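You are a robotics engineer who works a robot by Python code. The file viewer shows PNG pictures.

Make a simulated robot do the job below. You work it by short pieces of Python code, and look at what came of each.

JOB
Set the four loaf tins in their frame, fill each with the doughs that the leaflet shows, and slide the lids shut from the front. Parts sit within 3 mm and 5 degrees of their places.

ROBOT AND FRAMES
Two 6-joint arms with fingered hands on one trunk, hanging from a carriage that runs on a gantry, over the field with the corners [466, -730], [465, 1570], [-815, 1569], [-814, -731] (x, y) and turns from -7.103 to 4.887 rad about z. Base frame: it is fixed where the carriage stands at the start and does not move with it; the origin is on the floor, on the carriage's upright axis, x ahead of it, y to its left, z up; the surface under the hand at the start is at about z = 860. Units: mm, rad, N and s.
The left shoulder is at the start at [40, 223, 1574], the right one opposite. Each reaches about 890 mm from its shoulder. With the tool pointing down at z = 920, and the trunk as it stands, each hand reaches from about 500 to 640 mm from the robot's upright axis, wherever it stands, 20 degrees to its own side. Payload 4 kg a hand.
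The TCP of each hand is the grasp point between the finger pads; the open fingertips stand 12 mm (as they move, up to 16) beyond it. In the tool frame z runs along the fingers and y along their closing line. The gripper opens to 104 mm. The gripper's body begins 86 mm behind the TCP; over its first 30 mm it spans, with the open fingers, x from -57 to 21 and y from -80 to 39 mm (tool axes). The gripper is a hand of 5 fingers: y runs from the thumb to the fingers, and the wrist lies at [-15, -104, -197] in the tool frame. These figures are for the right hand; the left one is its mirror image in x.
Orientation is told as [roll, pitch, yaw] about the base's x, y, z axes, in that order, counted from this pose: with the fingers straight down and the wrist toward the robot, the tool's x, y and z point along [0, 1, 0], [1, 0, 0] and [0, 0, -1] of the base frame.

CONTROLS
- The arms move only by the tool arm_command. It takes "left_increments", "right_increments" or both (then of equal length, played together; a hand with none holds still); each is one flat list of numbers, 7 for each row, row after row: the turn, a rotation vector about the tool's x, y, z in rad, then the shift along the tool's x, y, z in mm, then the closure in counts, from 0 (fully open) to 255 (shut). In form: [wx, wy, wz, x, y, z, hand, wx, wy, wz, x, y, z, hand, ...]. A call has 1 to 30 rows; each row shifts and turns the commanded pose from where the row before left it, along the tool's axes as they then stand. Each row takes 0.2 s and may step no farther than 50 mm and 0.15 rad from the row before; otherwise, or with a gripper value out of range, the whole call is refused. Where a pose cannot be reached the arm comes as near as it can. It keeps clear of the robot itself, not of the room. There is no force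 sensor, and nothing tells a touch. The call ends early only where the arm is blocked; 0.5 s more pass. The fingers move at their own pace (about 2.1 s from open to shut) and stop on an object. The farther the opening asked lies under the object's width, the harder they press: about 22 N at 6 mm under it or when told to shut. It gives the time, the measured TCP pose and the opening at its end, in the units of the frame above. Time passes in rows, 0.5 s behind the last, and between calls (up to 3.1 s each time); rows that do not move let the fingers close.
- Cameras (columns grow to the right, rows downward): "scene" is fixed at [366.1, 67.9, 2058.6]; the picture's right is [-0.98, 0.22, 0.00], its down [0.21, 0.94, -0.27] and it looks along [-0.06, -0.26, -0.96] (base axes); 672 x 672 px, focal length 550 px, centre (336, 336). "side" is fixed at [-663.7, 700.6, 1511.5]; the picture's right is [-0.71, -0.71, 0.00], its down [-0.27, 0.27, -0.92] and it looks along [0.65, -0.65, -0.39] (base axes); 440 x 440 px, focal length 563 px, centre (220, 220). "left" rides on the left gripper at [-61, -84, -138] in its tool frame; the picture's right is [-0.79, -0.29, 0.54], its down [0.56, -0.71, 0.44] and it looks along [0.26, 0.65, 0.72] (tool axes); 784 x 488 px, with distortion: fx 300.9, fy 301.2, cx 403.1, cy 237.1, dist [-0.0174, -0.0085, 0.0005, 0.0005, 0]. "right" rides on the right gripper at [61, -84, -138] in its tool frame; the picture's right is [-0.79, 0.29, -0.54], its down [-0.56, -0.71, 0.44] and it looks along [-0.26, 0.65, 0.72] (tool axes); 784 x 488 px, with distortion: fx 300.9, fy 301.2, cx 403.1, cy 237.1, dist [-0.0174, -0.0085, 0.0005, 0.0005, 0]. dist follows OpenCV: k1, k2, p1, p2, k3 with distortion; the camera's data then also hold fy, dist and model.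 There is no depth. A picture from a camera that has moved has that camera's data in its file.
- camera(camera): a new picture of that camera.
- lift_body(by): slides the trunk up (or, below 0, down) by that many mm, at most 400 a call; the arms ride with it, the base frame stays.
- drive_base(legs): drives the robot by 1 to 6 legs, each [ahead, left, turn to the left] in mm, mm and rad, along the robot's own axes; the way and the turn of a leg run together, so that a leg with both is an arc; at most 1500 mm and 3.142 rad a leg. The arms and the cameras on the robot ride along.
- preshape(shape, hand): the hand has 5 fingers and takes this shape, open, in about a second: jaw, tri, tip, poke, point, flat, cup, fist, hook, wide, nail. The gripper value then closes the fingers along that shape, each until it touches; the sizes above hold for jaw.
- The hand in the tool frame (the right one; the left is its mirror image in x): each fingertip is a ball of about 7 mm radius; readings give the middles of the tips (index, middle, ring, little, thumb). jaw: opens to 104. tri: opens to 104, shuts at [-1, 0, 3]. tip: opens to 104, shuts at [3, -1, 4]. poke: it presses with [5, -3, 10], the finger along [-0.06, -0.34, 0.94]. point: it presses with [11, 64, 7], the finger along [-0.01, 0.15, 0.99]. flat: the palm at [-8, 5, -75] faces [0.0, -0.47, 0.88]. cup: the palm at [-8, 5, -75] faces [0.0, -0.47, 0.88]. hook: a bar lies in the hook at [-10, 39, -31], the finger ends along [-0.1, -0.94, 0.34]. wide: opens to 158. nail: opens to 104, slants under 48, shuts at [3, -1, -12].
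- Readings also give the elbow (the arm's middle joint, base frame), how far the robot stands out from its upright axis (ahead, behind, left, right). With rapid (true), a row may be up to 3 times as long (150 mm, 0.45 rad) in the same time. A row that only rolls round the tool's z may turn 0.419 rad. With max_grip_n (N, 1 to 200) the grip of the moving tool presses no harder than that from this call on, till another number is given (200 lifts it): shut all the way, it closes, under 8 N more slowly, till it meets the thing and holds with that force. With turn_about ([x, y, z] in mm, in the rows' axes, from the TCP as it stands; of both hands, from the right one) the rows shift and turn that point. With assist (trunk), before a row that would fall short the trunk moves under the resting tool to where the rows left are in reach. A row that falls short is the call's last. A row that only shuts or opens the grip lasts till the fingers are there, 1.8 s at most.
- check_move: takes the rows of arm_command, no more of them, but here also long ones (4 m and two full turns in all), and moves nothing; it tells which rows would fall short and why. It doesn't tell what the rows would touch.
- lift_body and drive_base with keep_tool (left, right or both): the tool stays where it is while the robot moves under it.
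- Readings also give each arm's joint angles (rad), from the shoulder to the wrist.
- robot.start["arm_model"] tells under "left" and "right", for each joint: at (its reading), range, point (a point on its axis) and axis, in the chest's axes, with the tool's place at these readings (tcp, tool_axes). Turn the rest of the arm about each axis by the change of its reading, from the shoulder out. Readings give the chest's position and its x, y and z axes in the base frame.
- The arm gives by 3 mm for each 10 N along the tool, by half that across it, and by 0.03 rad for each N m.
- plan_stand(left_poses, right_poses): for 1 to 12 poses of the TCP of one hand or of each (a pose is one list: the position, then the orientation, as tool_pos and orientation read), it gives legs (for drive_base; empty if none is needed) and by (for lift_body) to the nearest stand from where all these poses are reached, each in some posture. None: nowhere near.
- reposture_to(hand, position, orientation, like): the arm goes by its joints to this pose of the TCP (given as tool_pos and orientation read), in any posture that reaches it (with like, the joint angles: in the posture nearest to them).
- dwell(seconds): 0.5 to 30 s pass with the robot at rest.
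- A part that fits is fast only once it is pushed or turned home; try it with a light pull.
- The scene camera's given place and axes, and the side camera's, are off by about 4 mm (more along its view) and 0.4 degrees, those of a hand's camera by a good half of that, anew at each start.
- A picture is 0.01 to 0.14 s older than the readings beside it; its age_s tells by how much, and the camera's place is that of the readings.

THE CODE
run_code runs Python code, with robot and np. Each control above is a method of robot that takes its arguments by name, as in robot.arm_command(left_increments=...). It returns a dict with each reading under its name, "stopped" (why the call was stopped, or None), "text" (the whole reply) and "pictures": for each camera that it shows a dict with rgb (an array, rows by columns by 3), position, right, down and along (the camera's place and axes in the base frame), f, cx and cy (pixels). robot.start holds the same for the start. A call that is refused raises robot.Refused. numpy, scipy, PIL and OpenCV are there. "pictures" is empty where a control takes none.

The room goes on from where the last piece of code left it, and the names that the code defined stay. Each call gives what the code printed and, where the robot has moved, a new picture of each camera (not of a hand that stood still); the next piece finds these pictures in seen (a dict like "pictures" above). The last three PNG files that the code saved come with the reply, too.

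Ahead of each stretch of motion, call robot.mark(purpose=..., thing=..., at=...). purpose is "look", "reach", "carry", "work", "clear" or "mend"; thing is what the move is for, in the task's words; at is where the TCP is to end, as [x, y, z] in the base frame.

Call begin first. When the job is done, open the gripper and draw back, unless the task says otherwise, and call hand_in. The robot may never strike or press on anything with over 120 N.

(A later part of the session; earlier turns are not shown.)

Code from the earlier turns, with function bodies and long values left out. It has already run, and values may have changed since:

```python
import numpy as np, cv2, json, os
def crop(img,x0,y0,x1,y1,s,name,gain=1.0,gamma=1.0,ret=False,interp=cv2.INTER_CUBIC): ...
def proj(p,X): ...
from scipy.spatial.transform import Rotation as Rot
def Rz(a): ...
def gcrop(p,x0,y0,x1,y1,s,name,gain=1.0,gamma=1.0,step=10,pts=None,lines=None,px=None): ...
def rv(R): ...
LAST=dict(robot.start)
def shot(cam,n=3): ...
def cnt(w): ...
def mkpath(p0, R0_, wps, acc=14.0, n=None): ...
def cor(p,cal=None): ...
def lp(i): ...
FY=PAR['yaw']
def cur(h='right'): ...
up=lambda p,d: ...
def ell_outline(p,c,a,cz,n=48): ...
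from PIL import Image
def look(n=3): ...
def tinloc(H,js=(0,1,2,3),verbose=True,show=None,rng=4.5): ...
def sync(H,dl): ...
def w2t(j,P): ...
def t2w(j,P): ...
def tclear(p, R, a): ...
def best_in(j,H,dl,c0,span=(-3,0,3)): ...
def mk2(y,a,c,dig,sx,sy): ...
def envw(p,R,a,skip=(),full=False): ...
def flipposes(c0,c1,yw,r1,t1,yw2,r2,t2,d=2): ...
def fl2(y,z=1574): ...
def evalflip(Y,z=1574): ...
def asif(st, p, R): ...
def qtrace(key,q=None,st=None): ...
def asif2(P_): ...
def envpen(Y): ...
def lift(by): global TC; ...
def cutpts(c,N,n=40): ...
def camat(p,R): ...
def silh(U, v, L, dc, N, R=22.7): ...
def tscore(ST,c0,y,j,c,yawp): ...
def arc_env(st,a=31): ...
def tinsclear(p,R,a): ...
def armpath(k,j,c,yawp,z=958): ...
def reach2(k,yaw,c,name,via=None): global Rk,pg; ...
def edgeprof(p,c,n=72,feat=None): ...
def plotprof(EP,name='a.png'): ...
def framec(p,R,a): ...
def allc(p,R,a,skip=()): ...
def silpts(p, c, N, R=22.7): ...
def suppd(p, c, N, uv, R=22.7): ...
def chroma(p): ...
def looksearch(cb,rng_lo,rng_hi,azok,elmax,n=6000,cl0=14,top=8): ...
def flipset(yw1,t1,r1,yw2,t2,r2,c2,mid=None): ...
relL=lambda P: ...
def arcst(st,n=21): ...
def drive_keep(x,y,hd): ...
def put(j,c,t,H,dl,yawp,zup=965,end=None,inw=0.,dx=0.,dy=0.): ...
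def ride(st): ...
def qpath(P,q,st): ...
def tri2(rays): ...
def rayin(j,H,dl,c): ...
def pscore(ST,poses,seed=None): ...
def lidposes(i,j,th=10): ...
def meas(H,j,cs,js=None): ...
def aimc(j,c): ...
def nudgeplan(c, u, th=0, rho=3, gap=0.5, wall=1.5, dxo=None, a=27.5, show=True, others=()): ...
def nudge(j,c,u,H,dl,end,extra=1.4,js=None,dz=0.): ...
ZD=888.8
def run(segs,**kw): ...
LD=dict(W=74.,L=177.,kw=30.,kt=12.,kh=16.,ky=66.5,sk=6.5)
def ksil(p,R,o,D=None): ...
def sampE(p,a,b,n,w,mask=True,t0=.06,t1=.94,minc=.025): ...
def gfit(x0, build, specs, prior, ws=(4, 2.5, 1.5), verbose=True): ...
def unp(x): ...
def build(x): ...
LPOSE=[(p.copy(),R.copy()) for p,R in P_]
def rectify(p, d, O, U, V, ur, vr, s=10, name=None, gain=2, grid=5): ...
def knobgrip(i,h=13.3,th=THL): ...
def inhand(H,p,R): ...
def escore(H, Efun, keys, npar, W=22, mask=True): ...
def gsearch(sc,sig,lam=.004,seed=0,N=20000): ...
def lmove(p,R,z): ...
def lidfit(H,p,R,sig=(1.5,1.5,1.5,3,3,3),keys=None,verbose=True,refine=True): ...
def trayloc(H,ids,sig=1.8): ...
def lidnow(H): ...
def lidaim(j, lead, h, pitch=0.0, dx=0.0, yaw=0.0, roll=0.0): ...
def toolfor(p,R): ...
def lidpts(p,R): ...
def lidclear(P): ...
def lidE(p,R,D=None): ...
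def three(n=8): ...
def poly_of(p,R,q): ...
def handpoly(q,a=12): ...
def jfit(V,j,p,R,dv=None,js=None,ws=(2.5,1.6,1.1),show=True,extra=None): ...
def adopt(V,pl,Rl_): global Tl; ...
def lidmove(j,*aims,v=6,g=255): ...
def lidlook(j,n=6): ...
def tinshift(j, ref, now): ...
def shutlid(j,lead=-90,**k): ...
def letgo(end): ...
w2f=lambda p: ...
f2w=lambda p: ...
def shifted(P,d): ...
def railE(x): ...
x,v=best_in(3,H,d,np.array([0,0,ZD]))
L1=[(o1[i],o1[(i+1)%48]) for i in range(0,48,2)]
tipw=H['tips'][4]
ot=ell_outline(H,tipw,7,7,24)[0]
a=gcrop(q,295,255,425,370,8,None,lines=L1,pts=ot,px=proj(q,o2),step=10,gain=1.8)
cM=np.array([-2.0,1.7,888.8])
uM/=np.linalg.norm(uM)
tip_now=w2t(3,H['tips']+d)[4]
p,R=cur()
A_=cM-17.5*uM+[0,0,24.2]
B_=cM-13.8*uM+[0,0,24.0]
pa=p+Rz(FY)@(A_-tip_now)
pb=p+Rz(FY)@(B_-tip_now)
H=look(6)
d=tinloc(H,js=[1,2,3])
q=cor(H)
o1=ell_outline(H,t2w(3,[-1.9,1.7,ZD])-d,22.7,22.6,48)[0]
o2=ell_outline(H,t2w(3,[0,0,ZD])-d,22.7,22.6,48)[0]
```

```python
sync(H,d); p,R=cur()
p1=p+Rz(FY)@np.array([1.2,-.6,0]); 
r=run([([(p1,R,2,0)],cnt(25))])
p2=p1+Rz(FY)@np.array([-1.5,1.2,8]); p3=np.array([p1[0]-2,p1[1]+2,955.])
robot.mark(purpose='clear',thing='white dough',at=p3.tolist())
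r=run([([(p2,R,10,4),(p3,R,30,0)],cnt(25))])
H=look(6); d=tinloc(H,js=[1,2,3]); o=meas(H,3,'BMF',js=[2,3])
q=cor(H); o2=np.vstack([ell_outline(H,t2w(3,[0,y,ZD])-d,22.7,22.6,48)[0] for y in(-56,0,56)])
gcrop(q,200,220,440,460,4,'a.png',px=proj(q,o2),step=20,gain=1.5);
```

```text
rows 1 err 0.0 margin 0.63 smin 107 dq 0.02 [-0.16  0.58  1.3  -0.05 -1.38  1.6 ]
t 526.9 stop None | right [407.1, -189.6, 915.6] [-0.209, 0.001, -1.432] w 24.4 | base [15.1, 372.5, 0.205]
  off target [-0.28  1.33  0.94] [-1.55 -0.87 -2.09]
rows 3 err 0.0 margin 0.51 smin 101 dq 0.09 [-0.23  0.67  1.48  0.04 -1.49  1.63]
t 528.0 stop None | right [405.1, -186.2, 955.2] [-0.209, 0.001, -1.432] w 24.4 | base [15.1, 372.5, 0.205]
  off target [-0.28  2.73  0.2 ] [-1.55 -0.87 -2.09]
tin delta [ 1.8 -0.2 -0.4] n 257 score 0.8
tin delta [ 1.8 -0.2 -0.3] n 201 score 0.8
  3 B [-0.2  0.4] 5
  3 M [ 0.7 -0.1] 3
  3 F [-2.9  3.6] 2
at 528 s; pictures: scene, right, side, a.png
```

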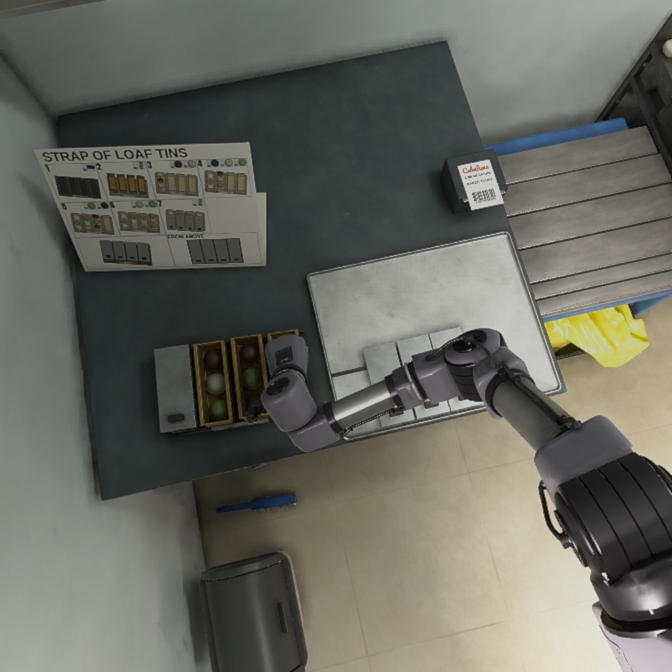

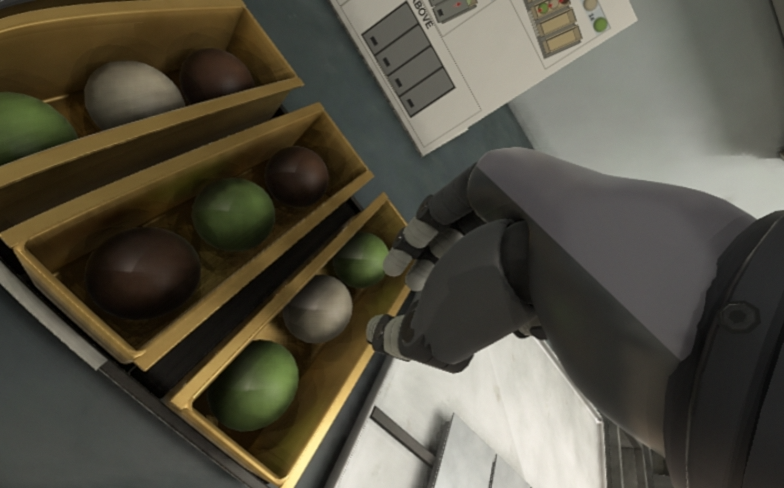

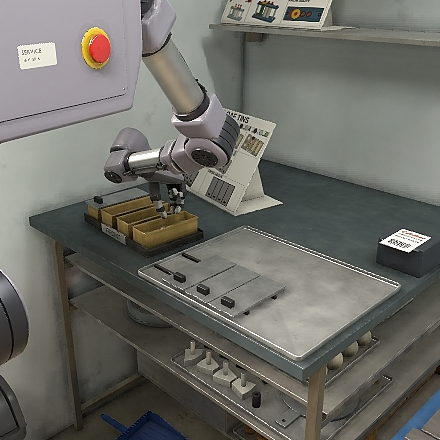

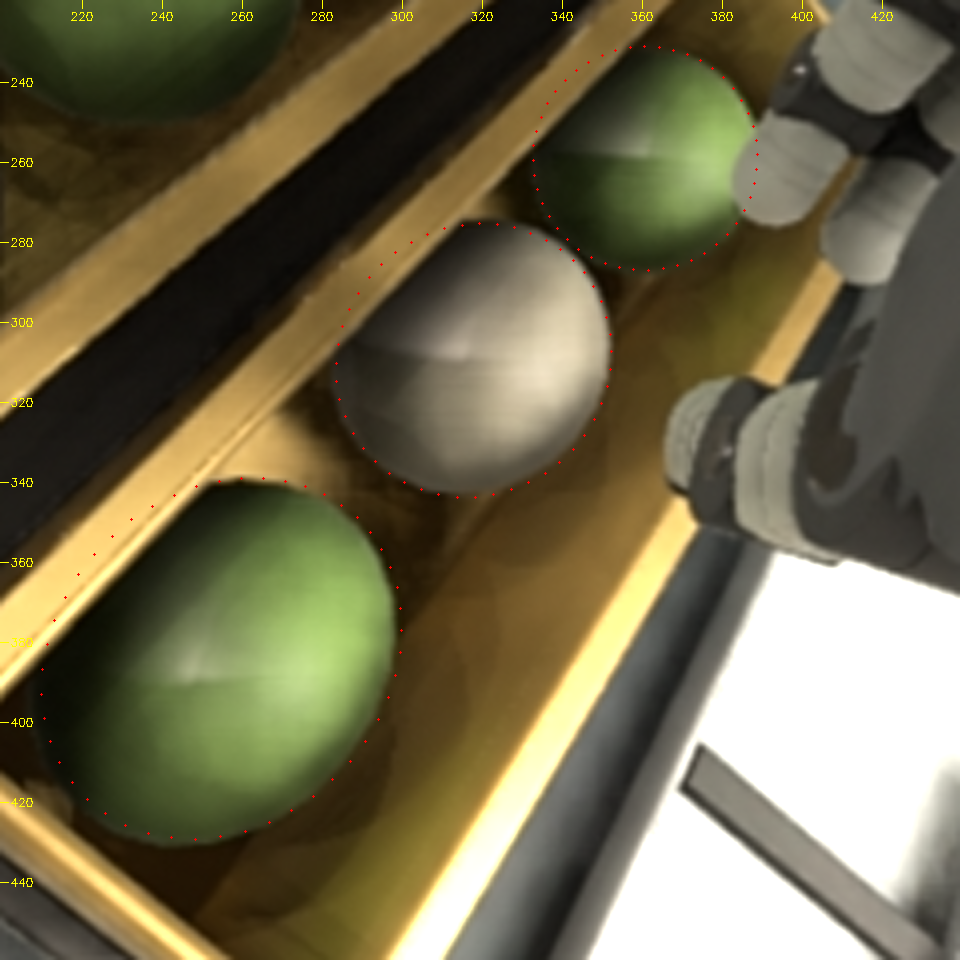

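```python
sync(H,d)
pg,Rk=knobgrip(1,h=13.9); ph=pg-32*Rk[:,2]; p,R=cur(); print(p,pg,ph)
mid=np.array([290.,-100,965]); Rm=R@Rot.from_rotvec(.6*rv(R.T@Rk)).as_matrix()
W=[(mid,Rm,45,30),(up(ph,15),Rk,45,10),(ph,Rk,20,0)]
run([(W,cnt(25))],dry=True)
P=mkpath(p,R,W); print([ (tinsclear(a,A,19.2)[0],envw(a,A,19.2)[0]) for a,A in P])
```

```text
[ 405.91 -187.24  954.96] [210.42 -47.64 893.3 ] [210.41 -43.19 924.99]
rows 9 err 0.0 margin 0.40 smin 97 dq 0.15 [-0.74  0.16  1.86 -0.64 -1.41  2.06]
[(14.2, 81.7), (16.2, 82.6), (24.8, 73.1), (54.1, 70.8), (86.8, 57.1), (118.3, 44.1), (144.2, 35.9), (157.3, 28.2), (156.3, 20.6)]
at 528 s; pictures: scene, side
```

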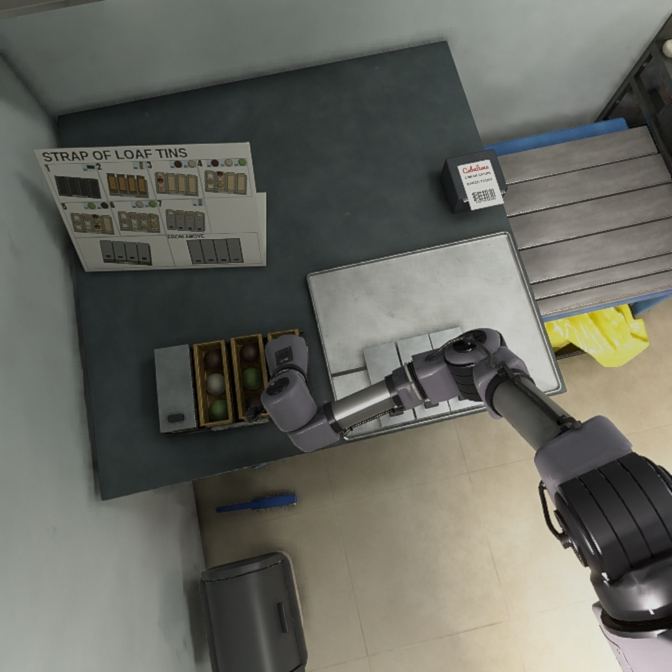

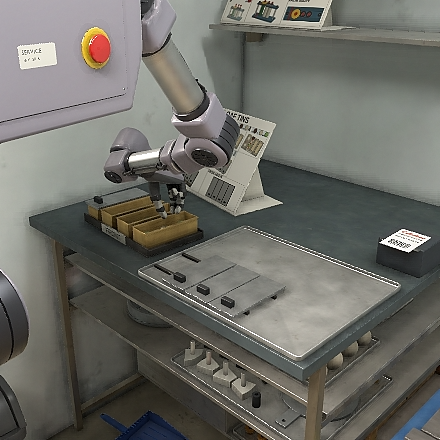

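```python
robot.mark(purpose='reach',thing='lid',at=pg.tolist())
r=run([(W,cnt(25))])
H=look(6); d=trayloc(H,[1,2,3]); gcrop(cor(H),150,100,600,488,2.3,'a.png',lines=trayloc.lines,step=20);
```

```text
rows 9 err 0.0 margin 0.40 smin 97 dq 0.15 [-0.74  0.16  1.86 -0.64 -1.41  2.06]
t 530.4 stop None | right [208.7, -43.8, 924.1] [-0.004, -0.143, -1.569] w 24.4 | base [15.0, 372.5, 0.205]
  off target [-1.71 -0.61 -0.89] [-3.38  3.95 -0.98]
lid delta [ 0.63 -0.26  0.22] 0.74 reading-picture [-0.56 -0.26  0.44]
at 530 s; pictures: scene, right, side, a.png
```

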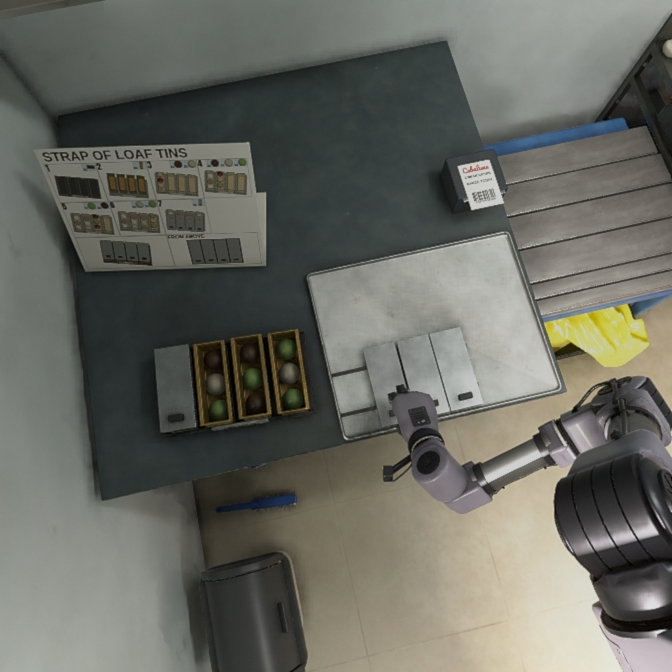

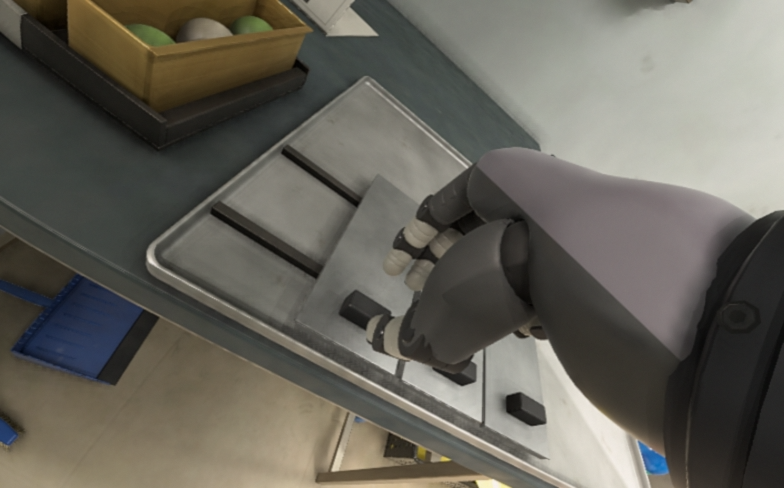

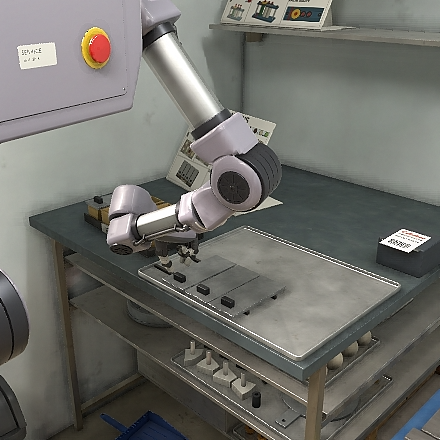

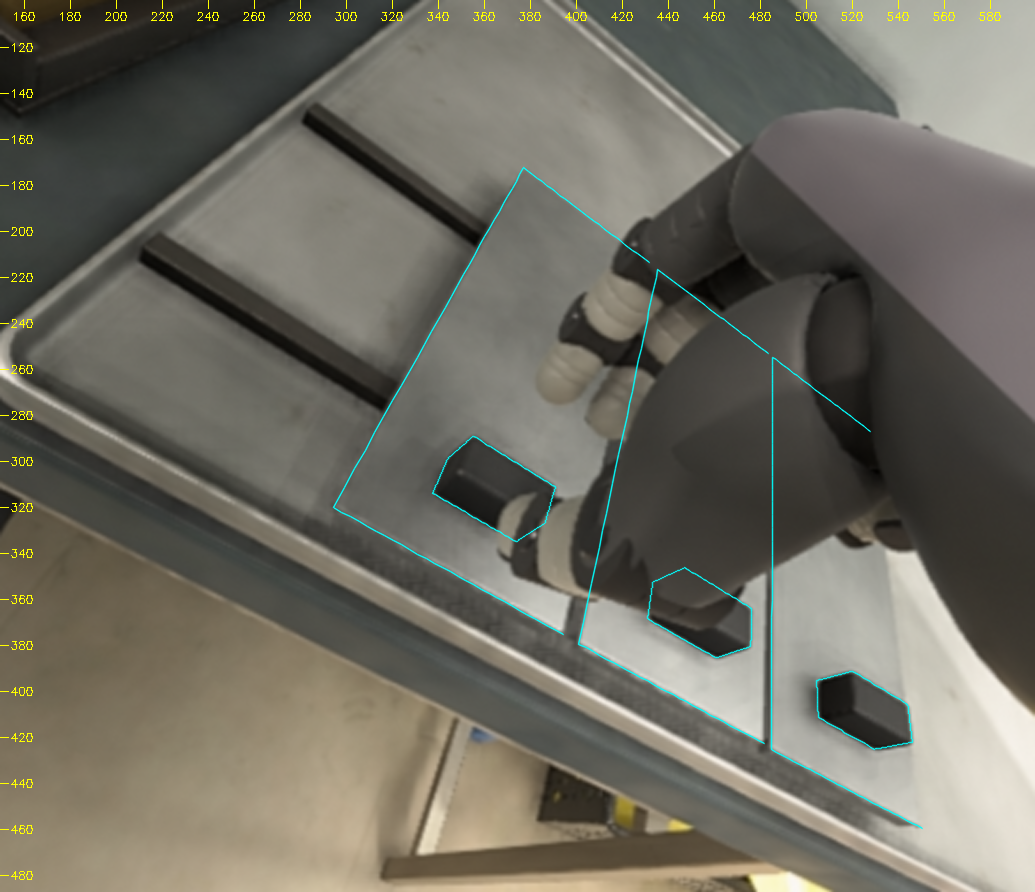

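```python
Sc3=shot('scene',10)
a=crop(Sc3['rgb'],30,135,275,275,5,'a.png',1.1,1.0,True)
a=crop(Sc3['rgb'],145,320,325,445,6,'b.png',1.4,1.0,True)
```

```text
at 530 s; pictures: a.png, b.png
```

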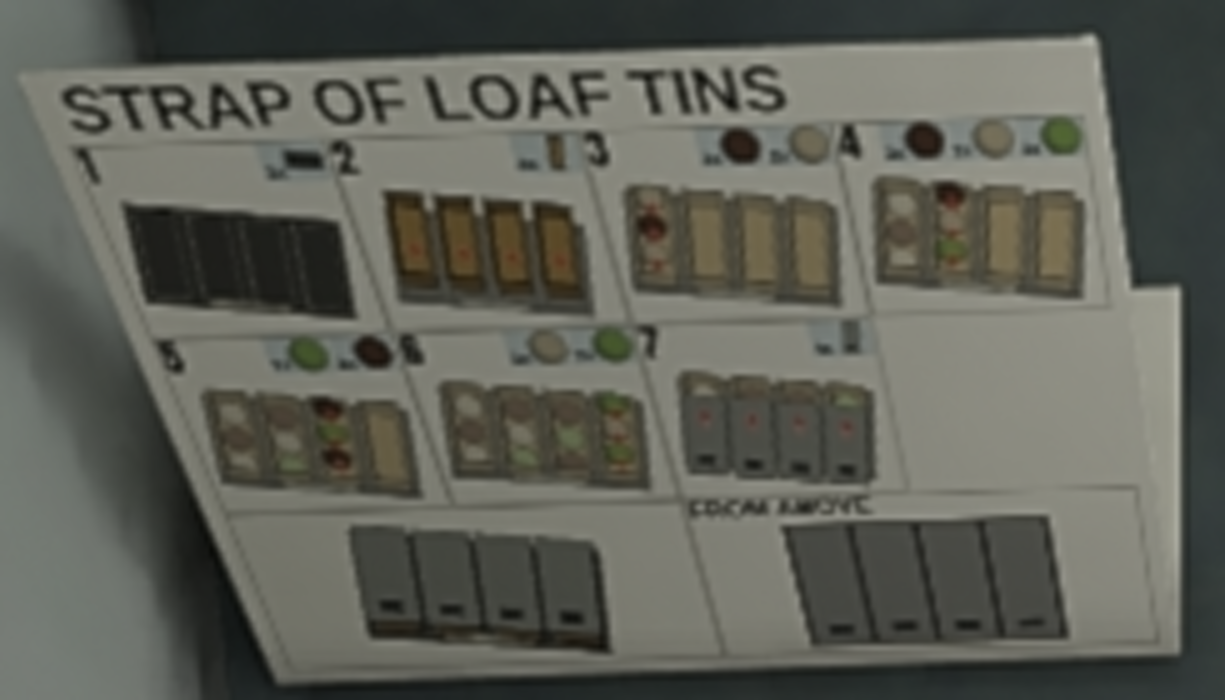

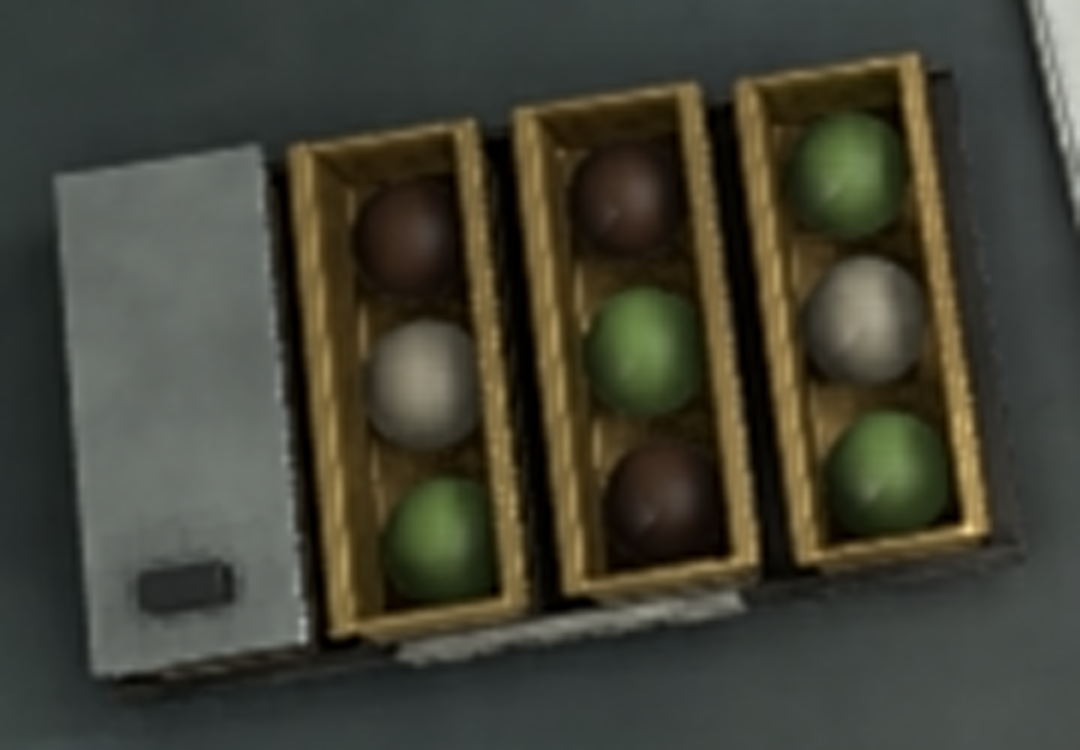

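```python
sync(H,d)
r=run([([(pg-12*Rk[:,2],Rk,14,5),(pg,Rk,6,0)],cnt(25))])
H=look(6); d=trayloc(H,[1,2,3]); print('tool',H['tool'][0]+d,'aim',pg); print((H['tips']+d)[[0,1,4]])
gcrop(cor(H),290,200,480,400,5,'a.png',lines=trayloc.lines,step=20);
```

```text
rows 4 err 0.0 margin 0.42 smin 129 dq 0.04 [-0.7   0.15  1.73 -0.65 -1.34  2.11]
t 531.6 stop None | right [208.6, -47.3, 893.9] [0.004, -0.14, -1.571] w 24.4 | base [15.1, 372.5, 0.205]
  off target [-1.82  0.34  0.6 ] [-0.37 -3.96 -1.86]
lid delta [ 1.86 -0.17 -0.9 ] 0.7 reading-picture [-0.1  -0.37 -0.67]
tool [210.56 -47.1  893.68] aim [210.42 -47.64 893.3 ]
[[217.2  -66.97 892.34]
 [200.39 -65.43 893.38]
 [210.64 -26.46 888.16]]
at 532 s; pictures: scene, right, side, a.png
```

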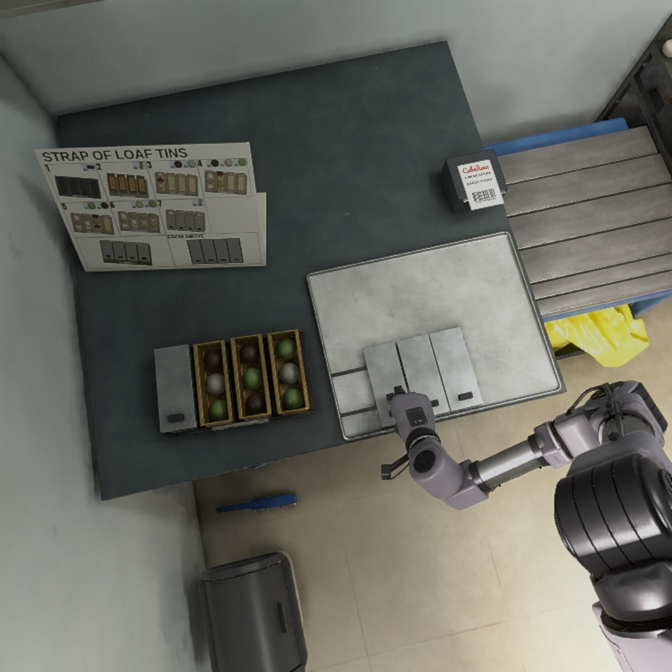

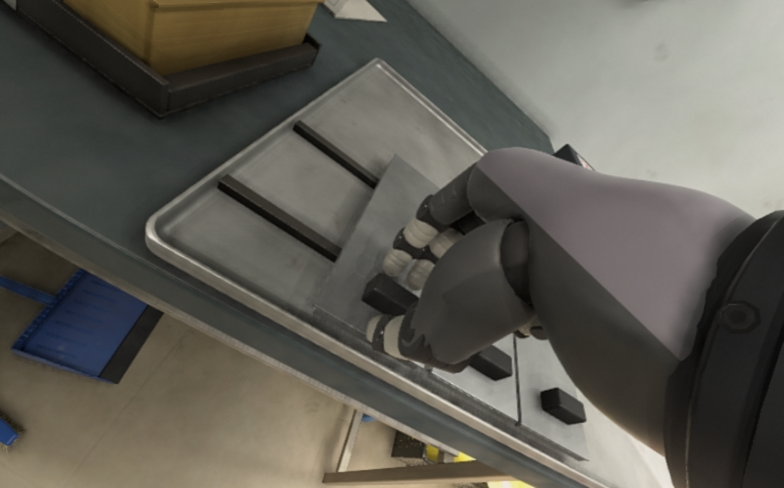

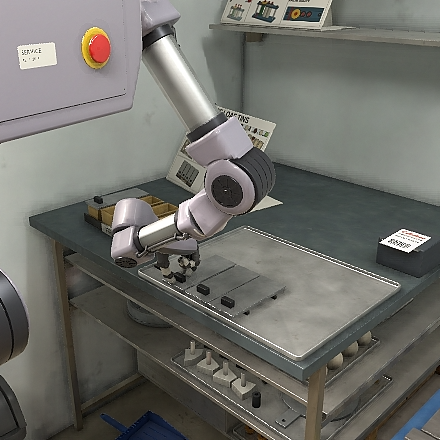

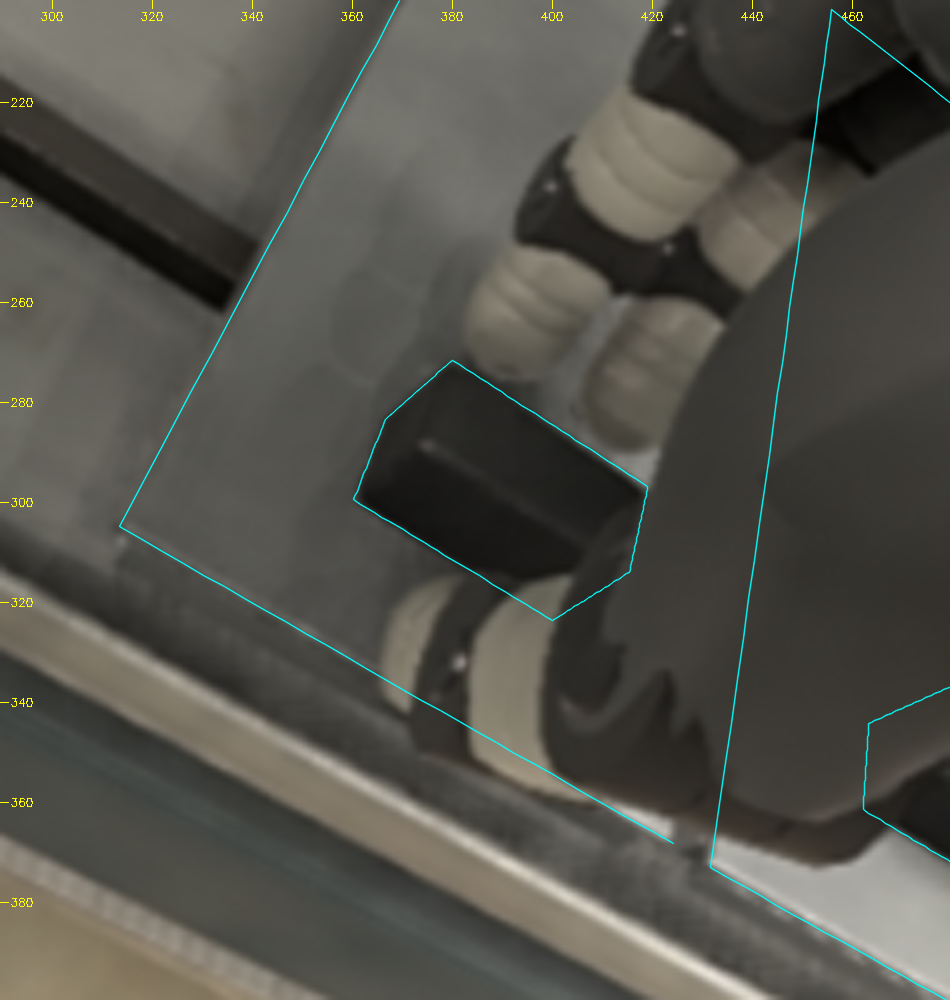

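```python
sync(H,d); r=run([(1,255)])
H=look(6); d=trayloc(H,[2,3]); 
p,R=lidfit(H,LPOSE[1][0]-d,LPOSE[1][1],sig=(1.2,1.2,1.2,25,15,15))
Tl=(H['tool'][1].T@(p-H['tool'][0]),H['tool'][1].T@R); print('foot',Tl[0]+Tl[1]@[0,LD['ky'],0],'lid rot',1000*rv(R),p+d-LPOSE[1][0])
E=lidE(p,R); gcrop(cor(H),290,130,480,400,4,'a.png',lines=[E[k] for k,n in lidfit.ks],step=20); print(LAST['right_fingertips'])
```

```text
rows 1 err 0.0 margin 0.45 smin 130 dq 0.01 [-0.7   0.15  1.73 -0.65 -1.34  2.11]
t 533.1 stop None | right [208.7, -47.5, 893.6] [0.004, -0.14, -1.571] w 9.8 | base [15.1, 372.5, 0.205]
  off target [-1.86 -0.4  -0.08] [-0.63 -2.26 -1.63]
lid delta [3.18 0.61 0.26] 0.79 reading-picture [-0.11 -0.37 -0.69]
search [ 0.3 -0.  -0.1 -0.5 -2.5 -3.9] 0.56
search [-0.  -0.  -0.   0.5 -1.4  0.5] 0.56
n [45] med [0.18]
refine [ 0.05 -0.05 -0.06 -0.32  1.36 -4.01] sd [ 0.25  0.58  0.78  3.77 10.88  3.16]
foot [-2.31 -0.4  15.41] lid rot [-0.27 -2.58 -5.19] [-0.17 -0.12 -0.16]
[[5.9, 12.2, 3.1], [-9.8, 11.5, 4.5], [-26.0, -6.5, -60.9], [-42.2, -9.8, -65.8], [0.1, -11.3, 2.4]]
at 533 s; pictures: scene, right, side, a.png
```

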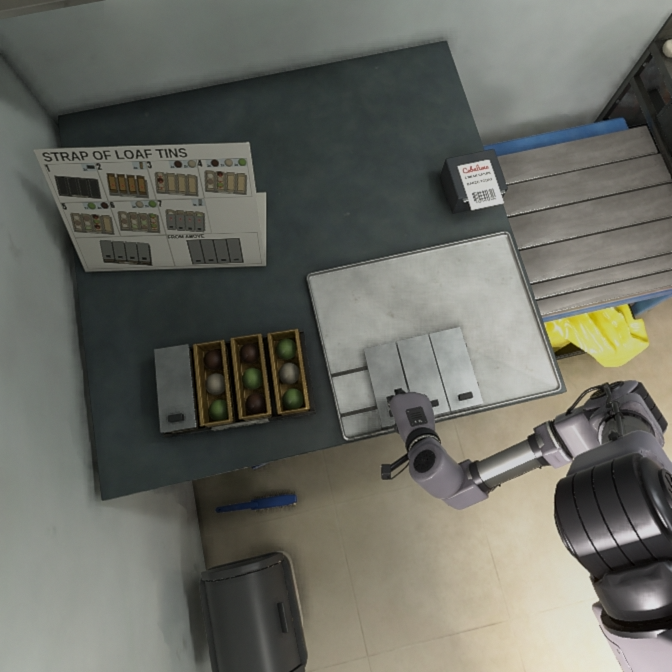

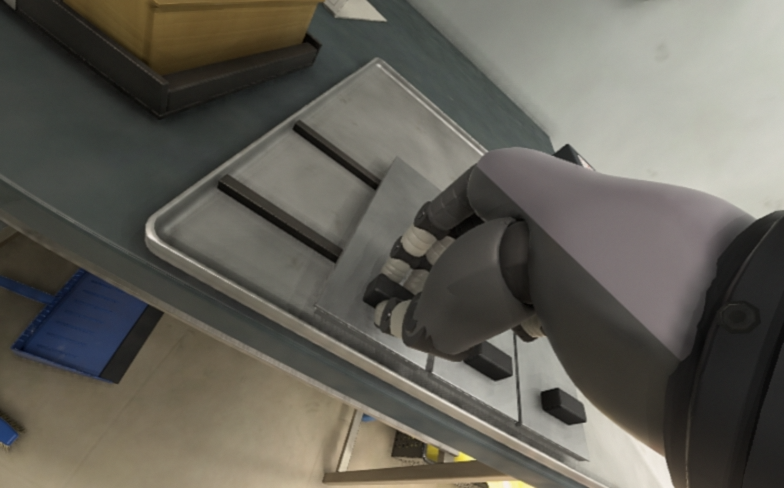

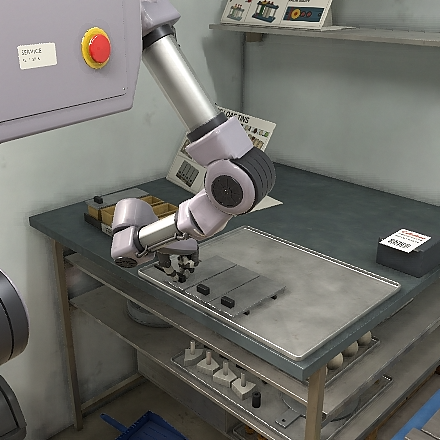

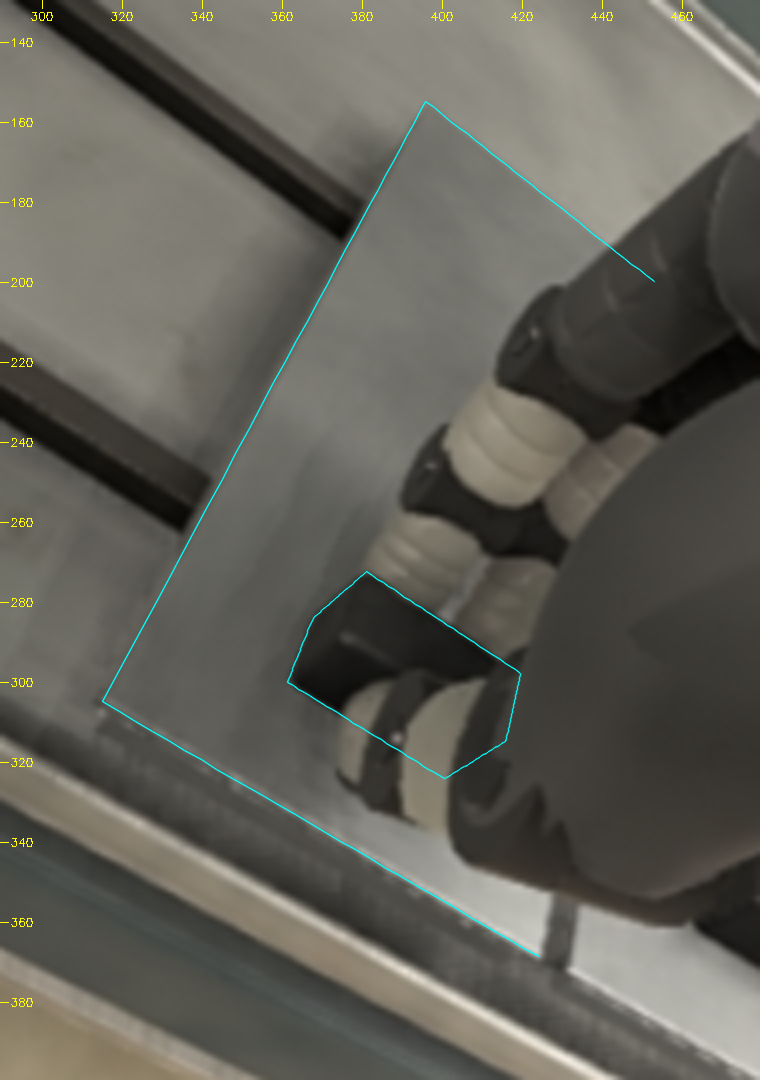

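```python
d=np.array([2.2,0,-.5]); sync(H,d); p,R=cur()
pe,Re=toolfor(*lidaim(1,96.5,7,8)); print(p,pe,1000*rv(R.T@Re))
W=[(up(p,14),R,10,6),(np.array([p[0]+25,p[1]+35,960]),R,30,30),(up(pe,10)+[-40,4,0],Re,45,25),(pe,Re,20,0)]
P=mkpath(p,R,W); print(lidclear(P),[lidclear([q]) for q in P])
run([(W,255)],dry=True);
```

```text
[211.01 -47.13 893.79] [593.93  56.74 951.05] [  8.65 -10.33  64.18]
5.9 [np.float64(130.9), np.float64(127.1), np.float64(118.0), np.float64(99.0), np.float64(62.0), np.float64(23.4), np.float64(8.2), np.float64(8.1), np.float64(8.1), np.float64(8.0), np.float64(8.0), np.float64(7.8), np.float64(6.2), np.float64(5.9)]
rows 14 err 0.0 margin 0.33 smin 85 dq 0.17 [ 0.47  0.04  0.82 -0.71 -1.53  1.93]
at 533 s; pictures: scene, side
```

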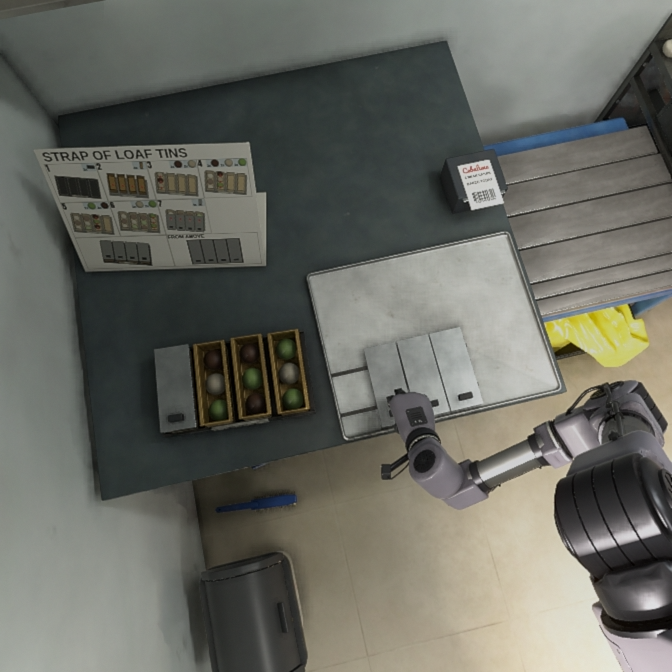

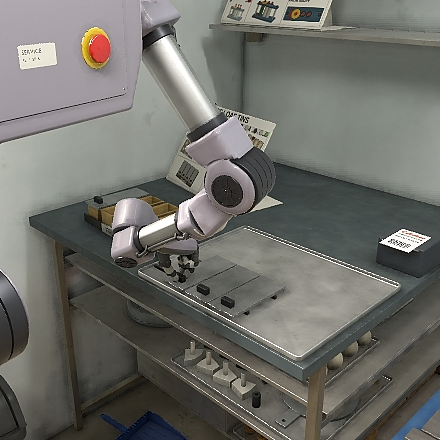

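```python
W=[(up(p,14),R,10,6),(np.array([p[0]+35,p[1]+55,955]),R,30,30),(np.array([390,66,966.]),R@Rot.from_rotvec(.6*rv(R.T@Re)).as_matrix(),45,50),(up(pe,8)+[-35,4,0],Re,45,20),(pe,Re,20,0)]
P=mkpath(p,R,W); print([float(lidclear([q])) for q in P])
robot.mark(purpose='carry',thing='lid',at=pe.tolist())
r=run([(W,255)])
V,pl,Rl_=lidlook(1)
```

```text
[130.9, 126.0, 115.2, 101.0, 71.5, 34.9, 11.1, 12.2, 11.3, 10.1, 9.5, 8.3, 6.3, 5.9]
rows 14 err 0.0 margin 0.32 smin 85 dq 0.18 [ 0.47  0.04  0.82 -0.71 -1.53  1.93]
t 536.4 stop None | right [591.2, 56.5, 951.6] [0.0, -0.131, -1.629] w 9.7 | base [15.0, 372.5, 0.205]
  off target [-2.73 -0.24  0.55] [-0.82  1.02  4.97]
lead [-0.65 96.87  5.21] knob [  0.11 251.03   9.4 ] pitch roll yaw [27.2  1.6 -4.9] | views [ 2.  -0.7  1.3 -0.2 -0.1  0.6 -0.2 -0.6  0.6 -0.6 -1.4 -1.7] n [129, 303, 209] med [0.22, 0.18, 0.1]
at 536 s; pictures: scene, right, side, j.png
```

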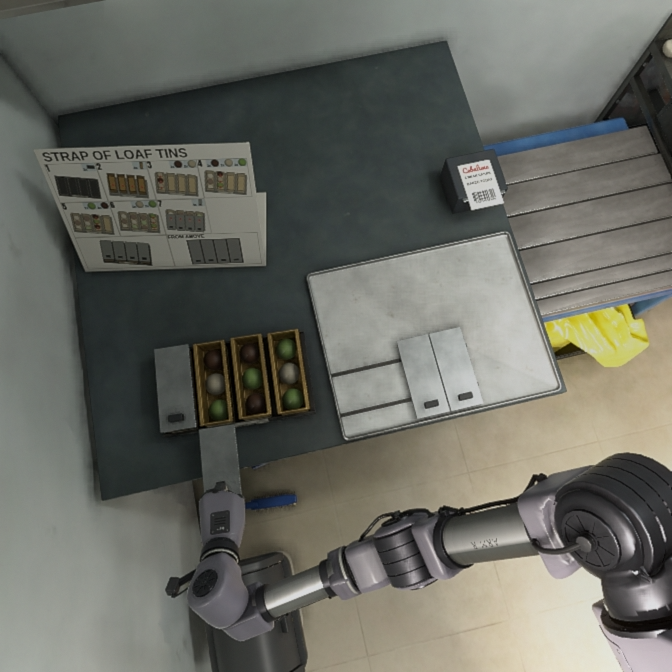

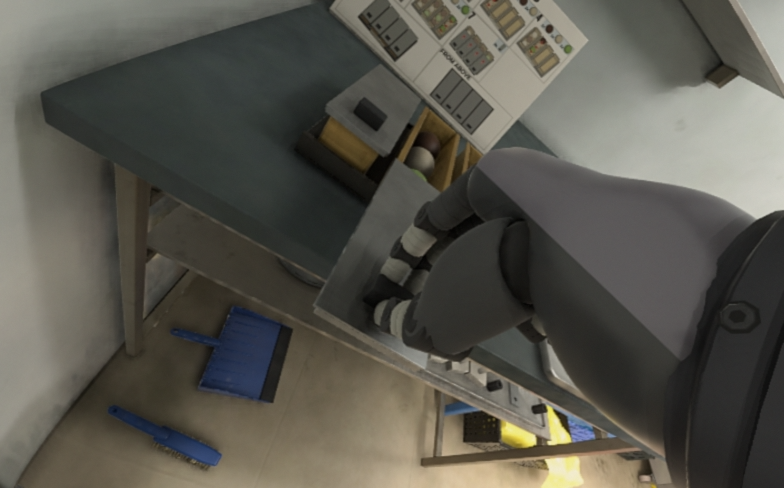

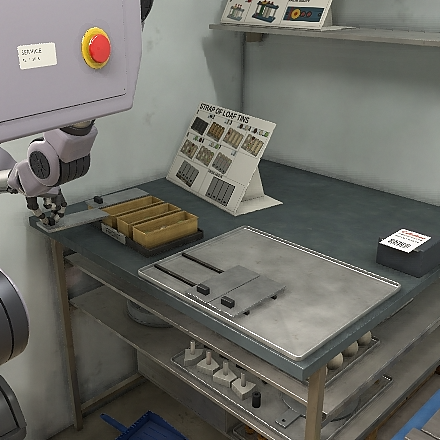

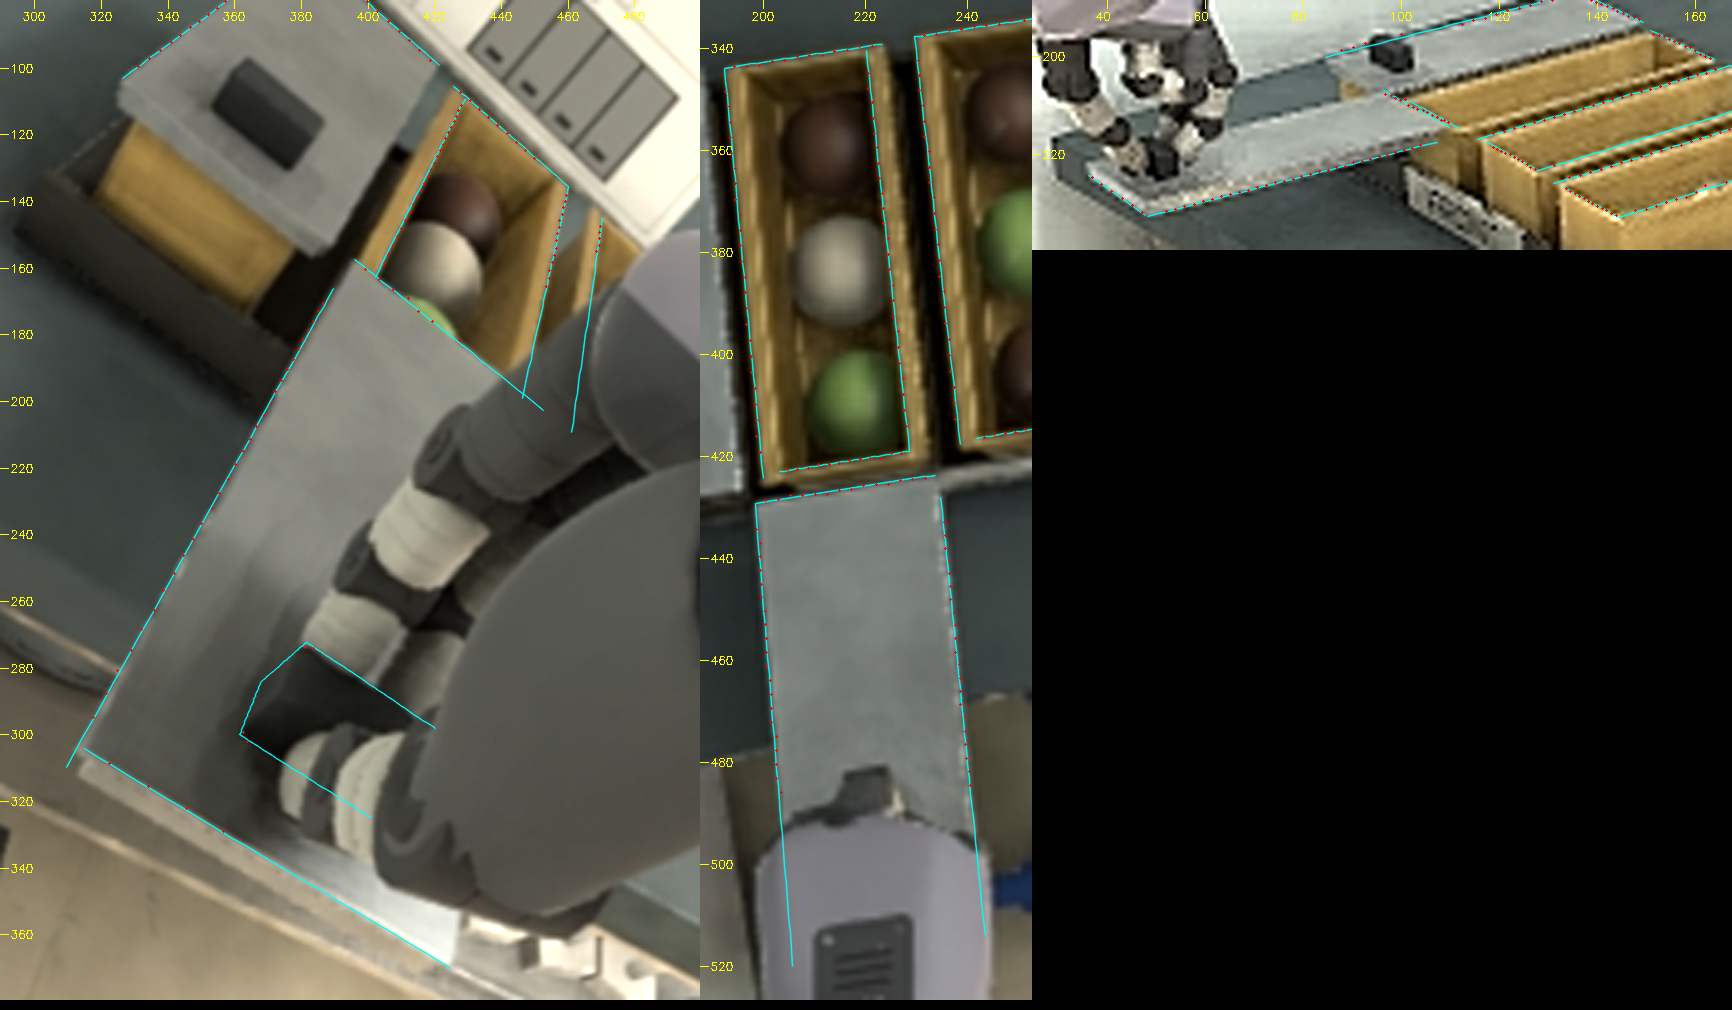

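```python
adopt(V,pl,Rl_); robot.mark(purpose='work',thing='lid',at=toolfor(*lidaim(1,-86.7,0))[0].tolist())
r=lidmove(1,(81.5,2.2,6,.3),v=7)
V,pl,Rl_=lidlook(1)
```

```text
foot in tool [-1.99 -1.21 14.17]
rows 3 err 0.0 margin 0.45 smin 81 dq 0.03 [ 0.47  0.06  0.79 -0.72 -1.49  1.94]
t 537.8 stop None | right [592.0, 42.1, 945.2] [0.003, -0.149, -1.631] w 9.7 | base [15.1, 372.5, 0.205]
  off target [-0.81  0.96  0.4 ] [ 2.71 -2.04 -5.91]
lead [-2.6  81.6   1.56] knob [  1.21 235.76   3.56] pitch roll yaw [ 12.9  -0.7 -24.7] | views [ 1.  -1.5  0.5 -0.3  0.   0.7 -0.2 -0.7  0.7  0.  -1.1 -0.2] n [123, 291, 207] med [0.23, 0.18, 0.1]
at 538 s; pictures: scene, right, side, j.png
```

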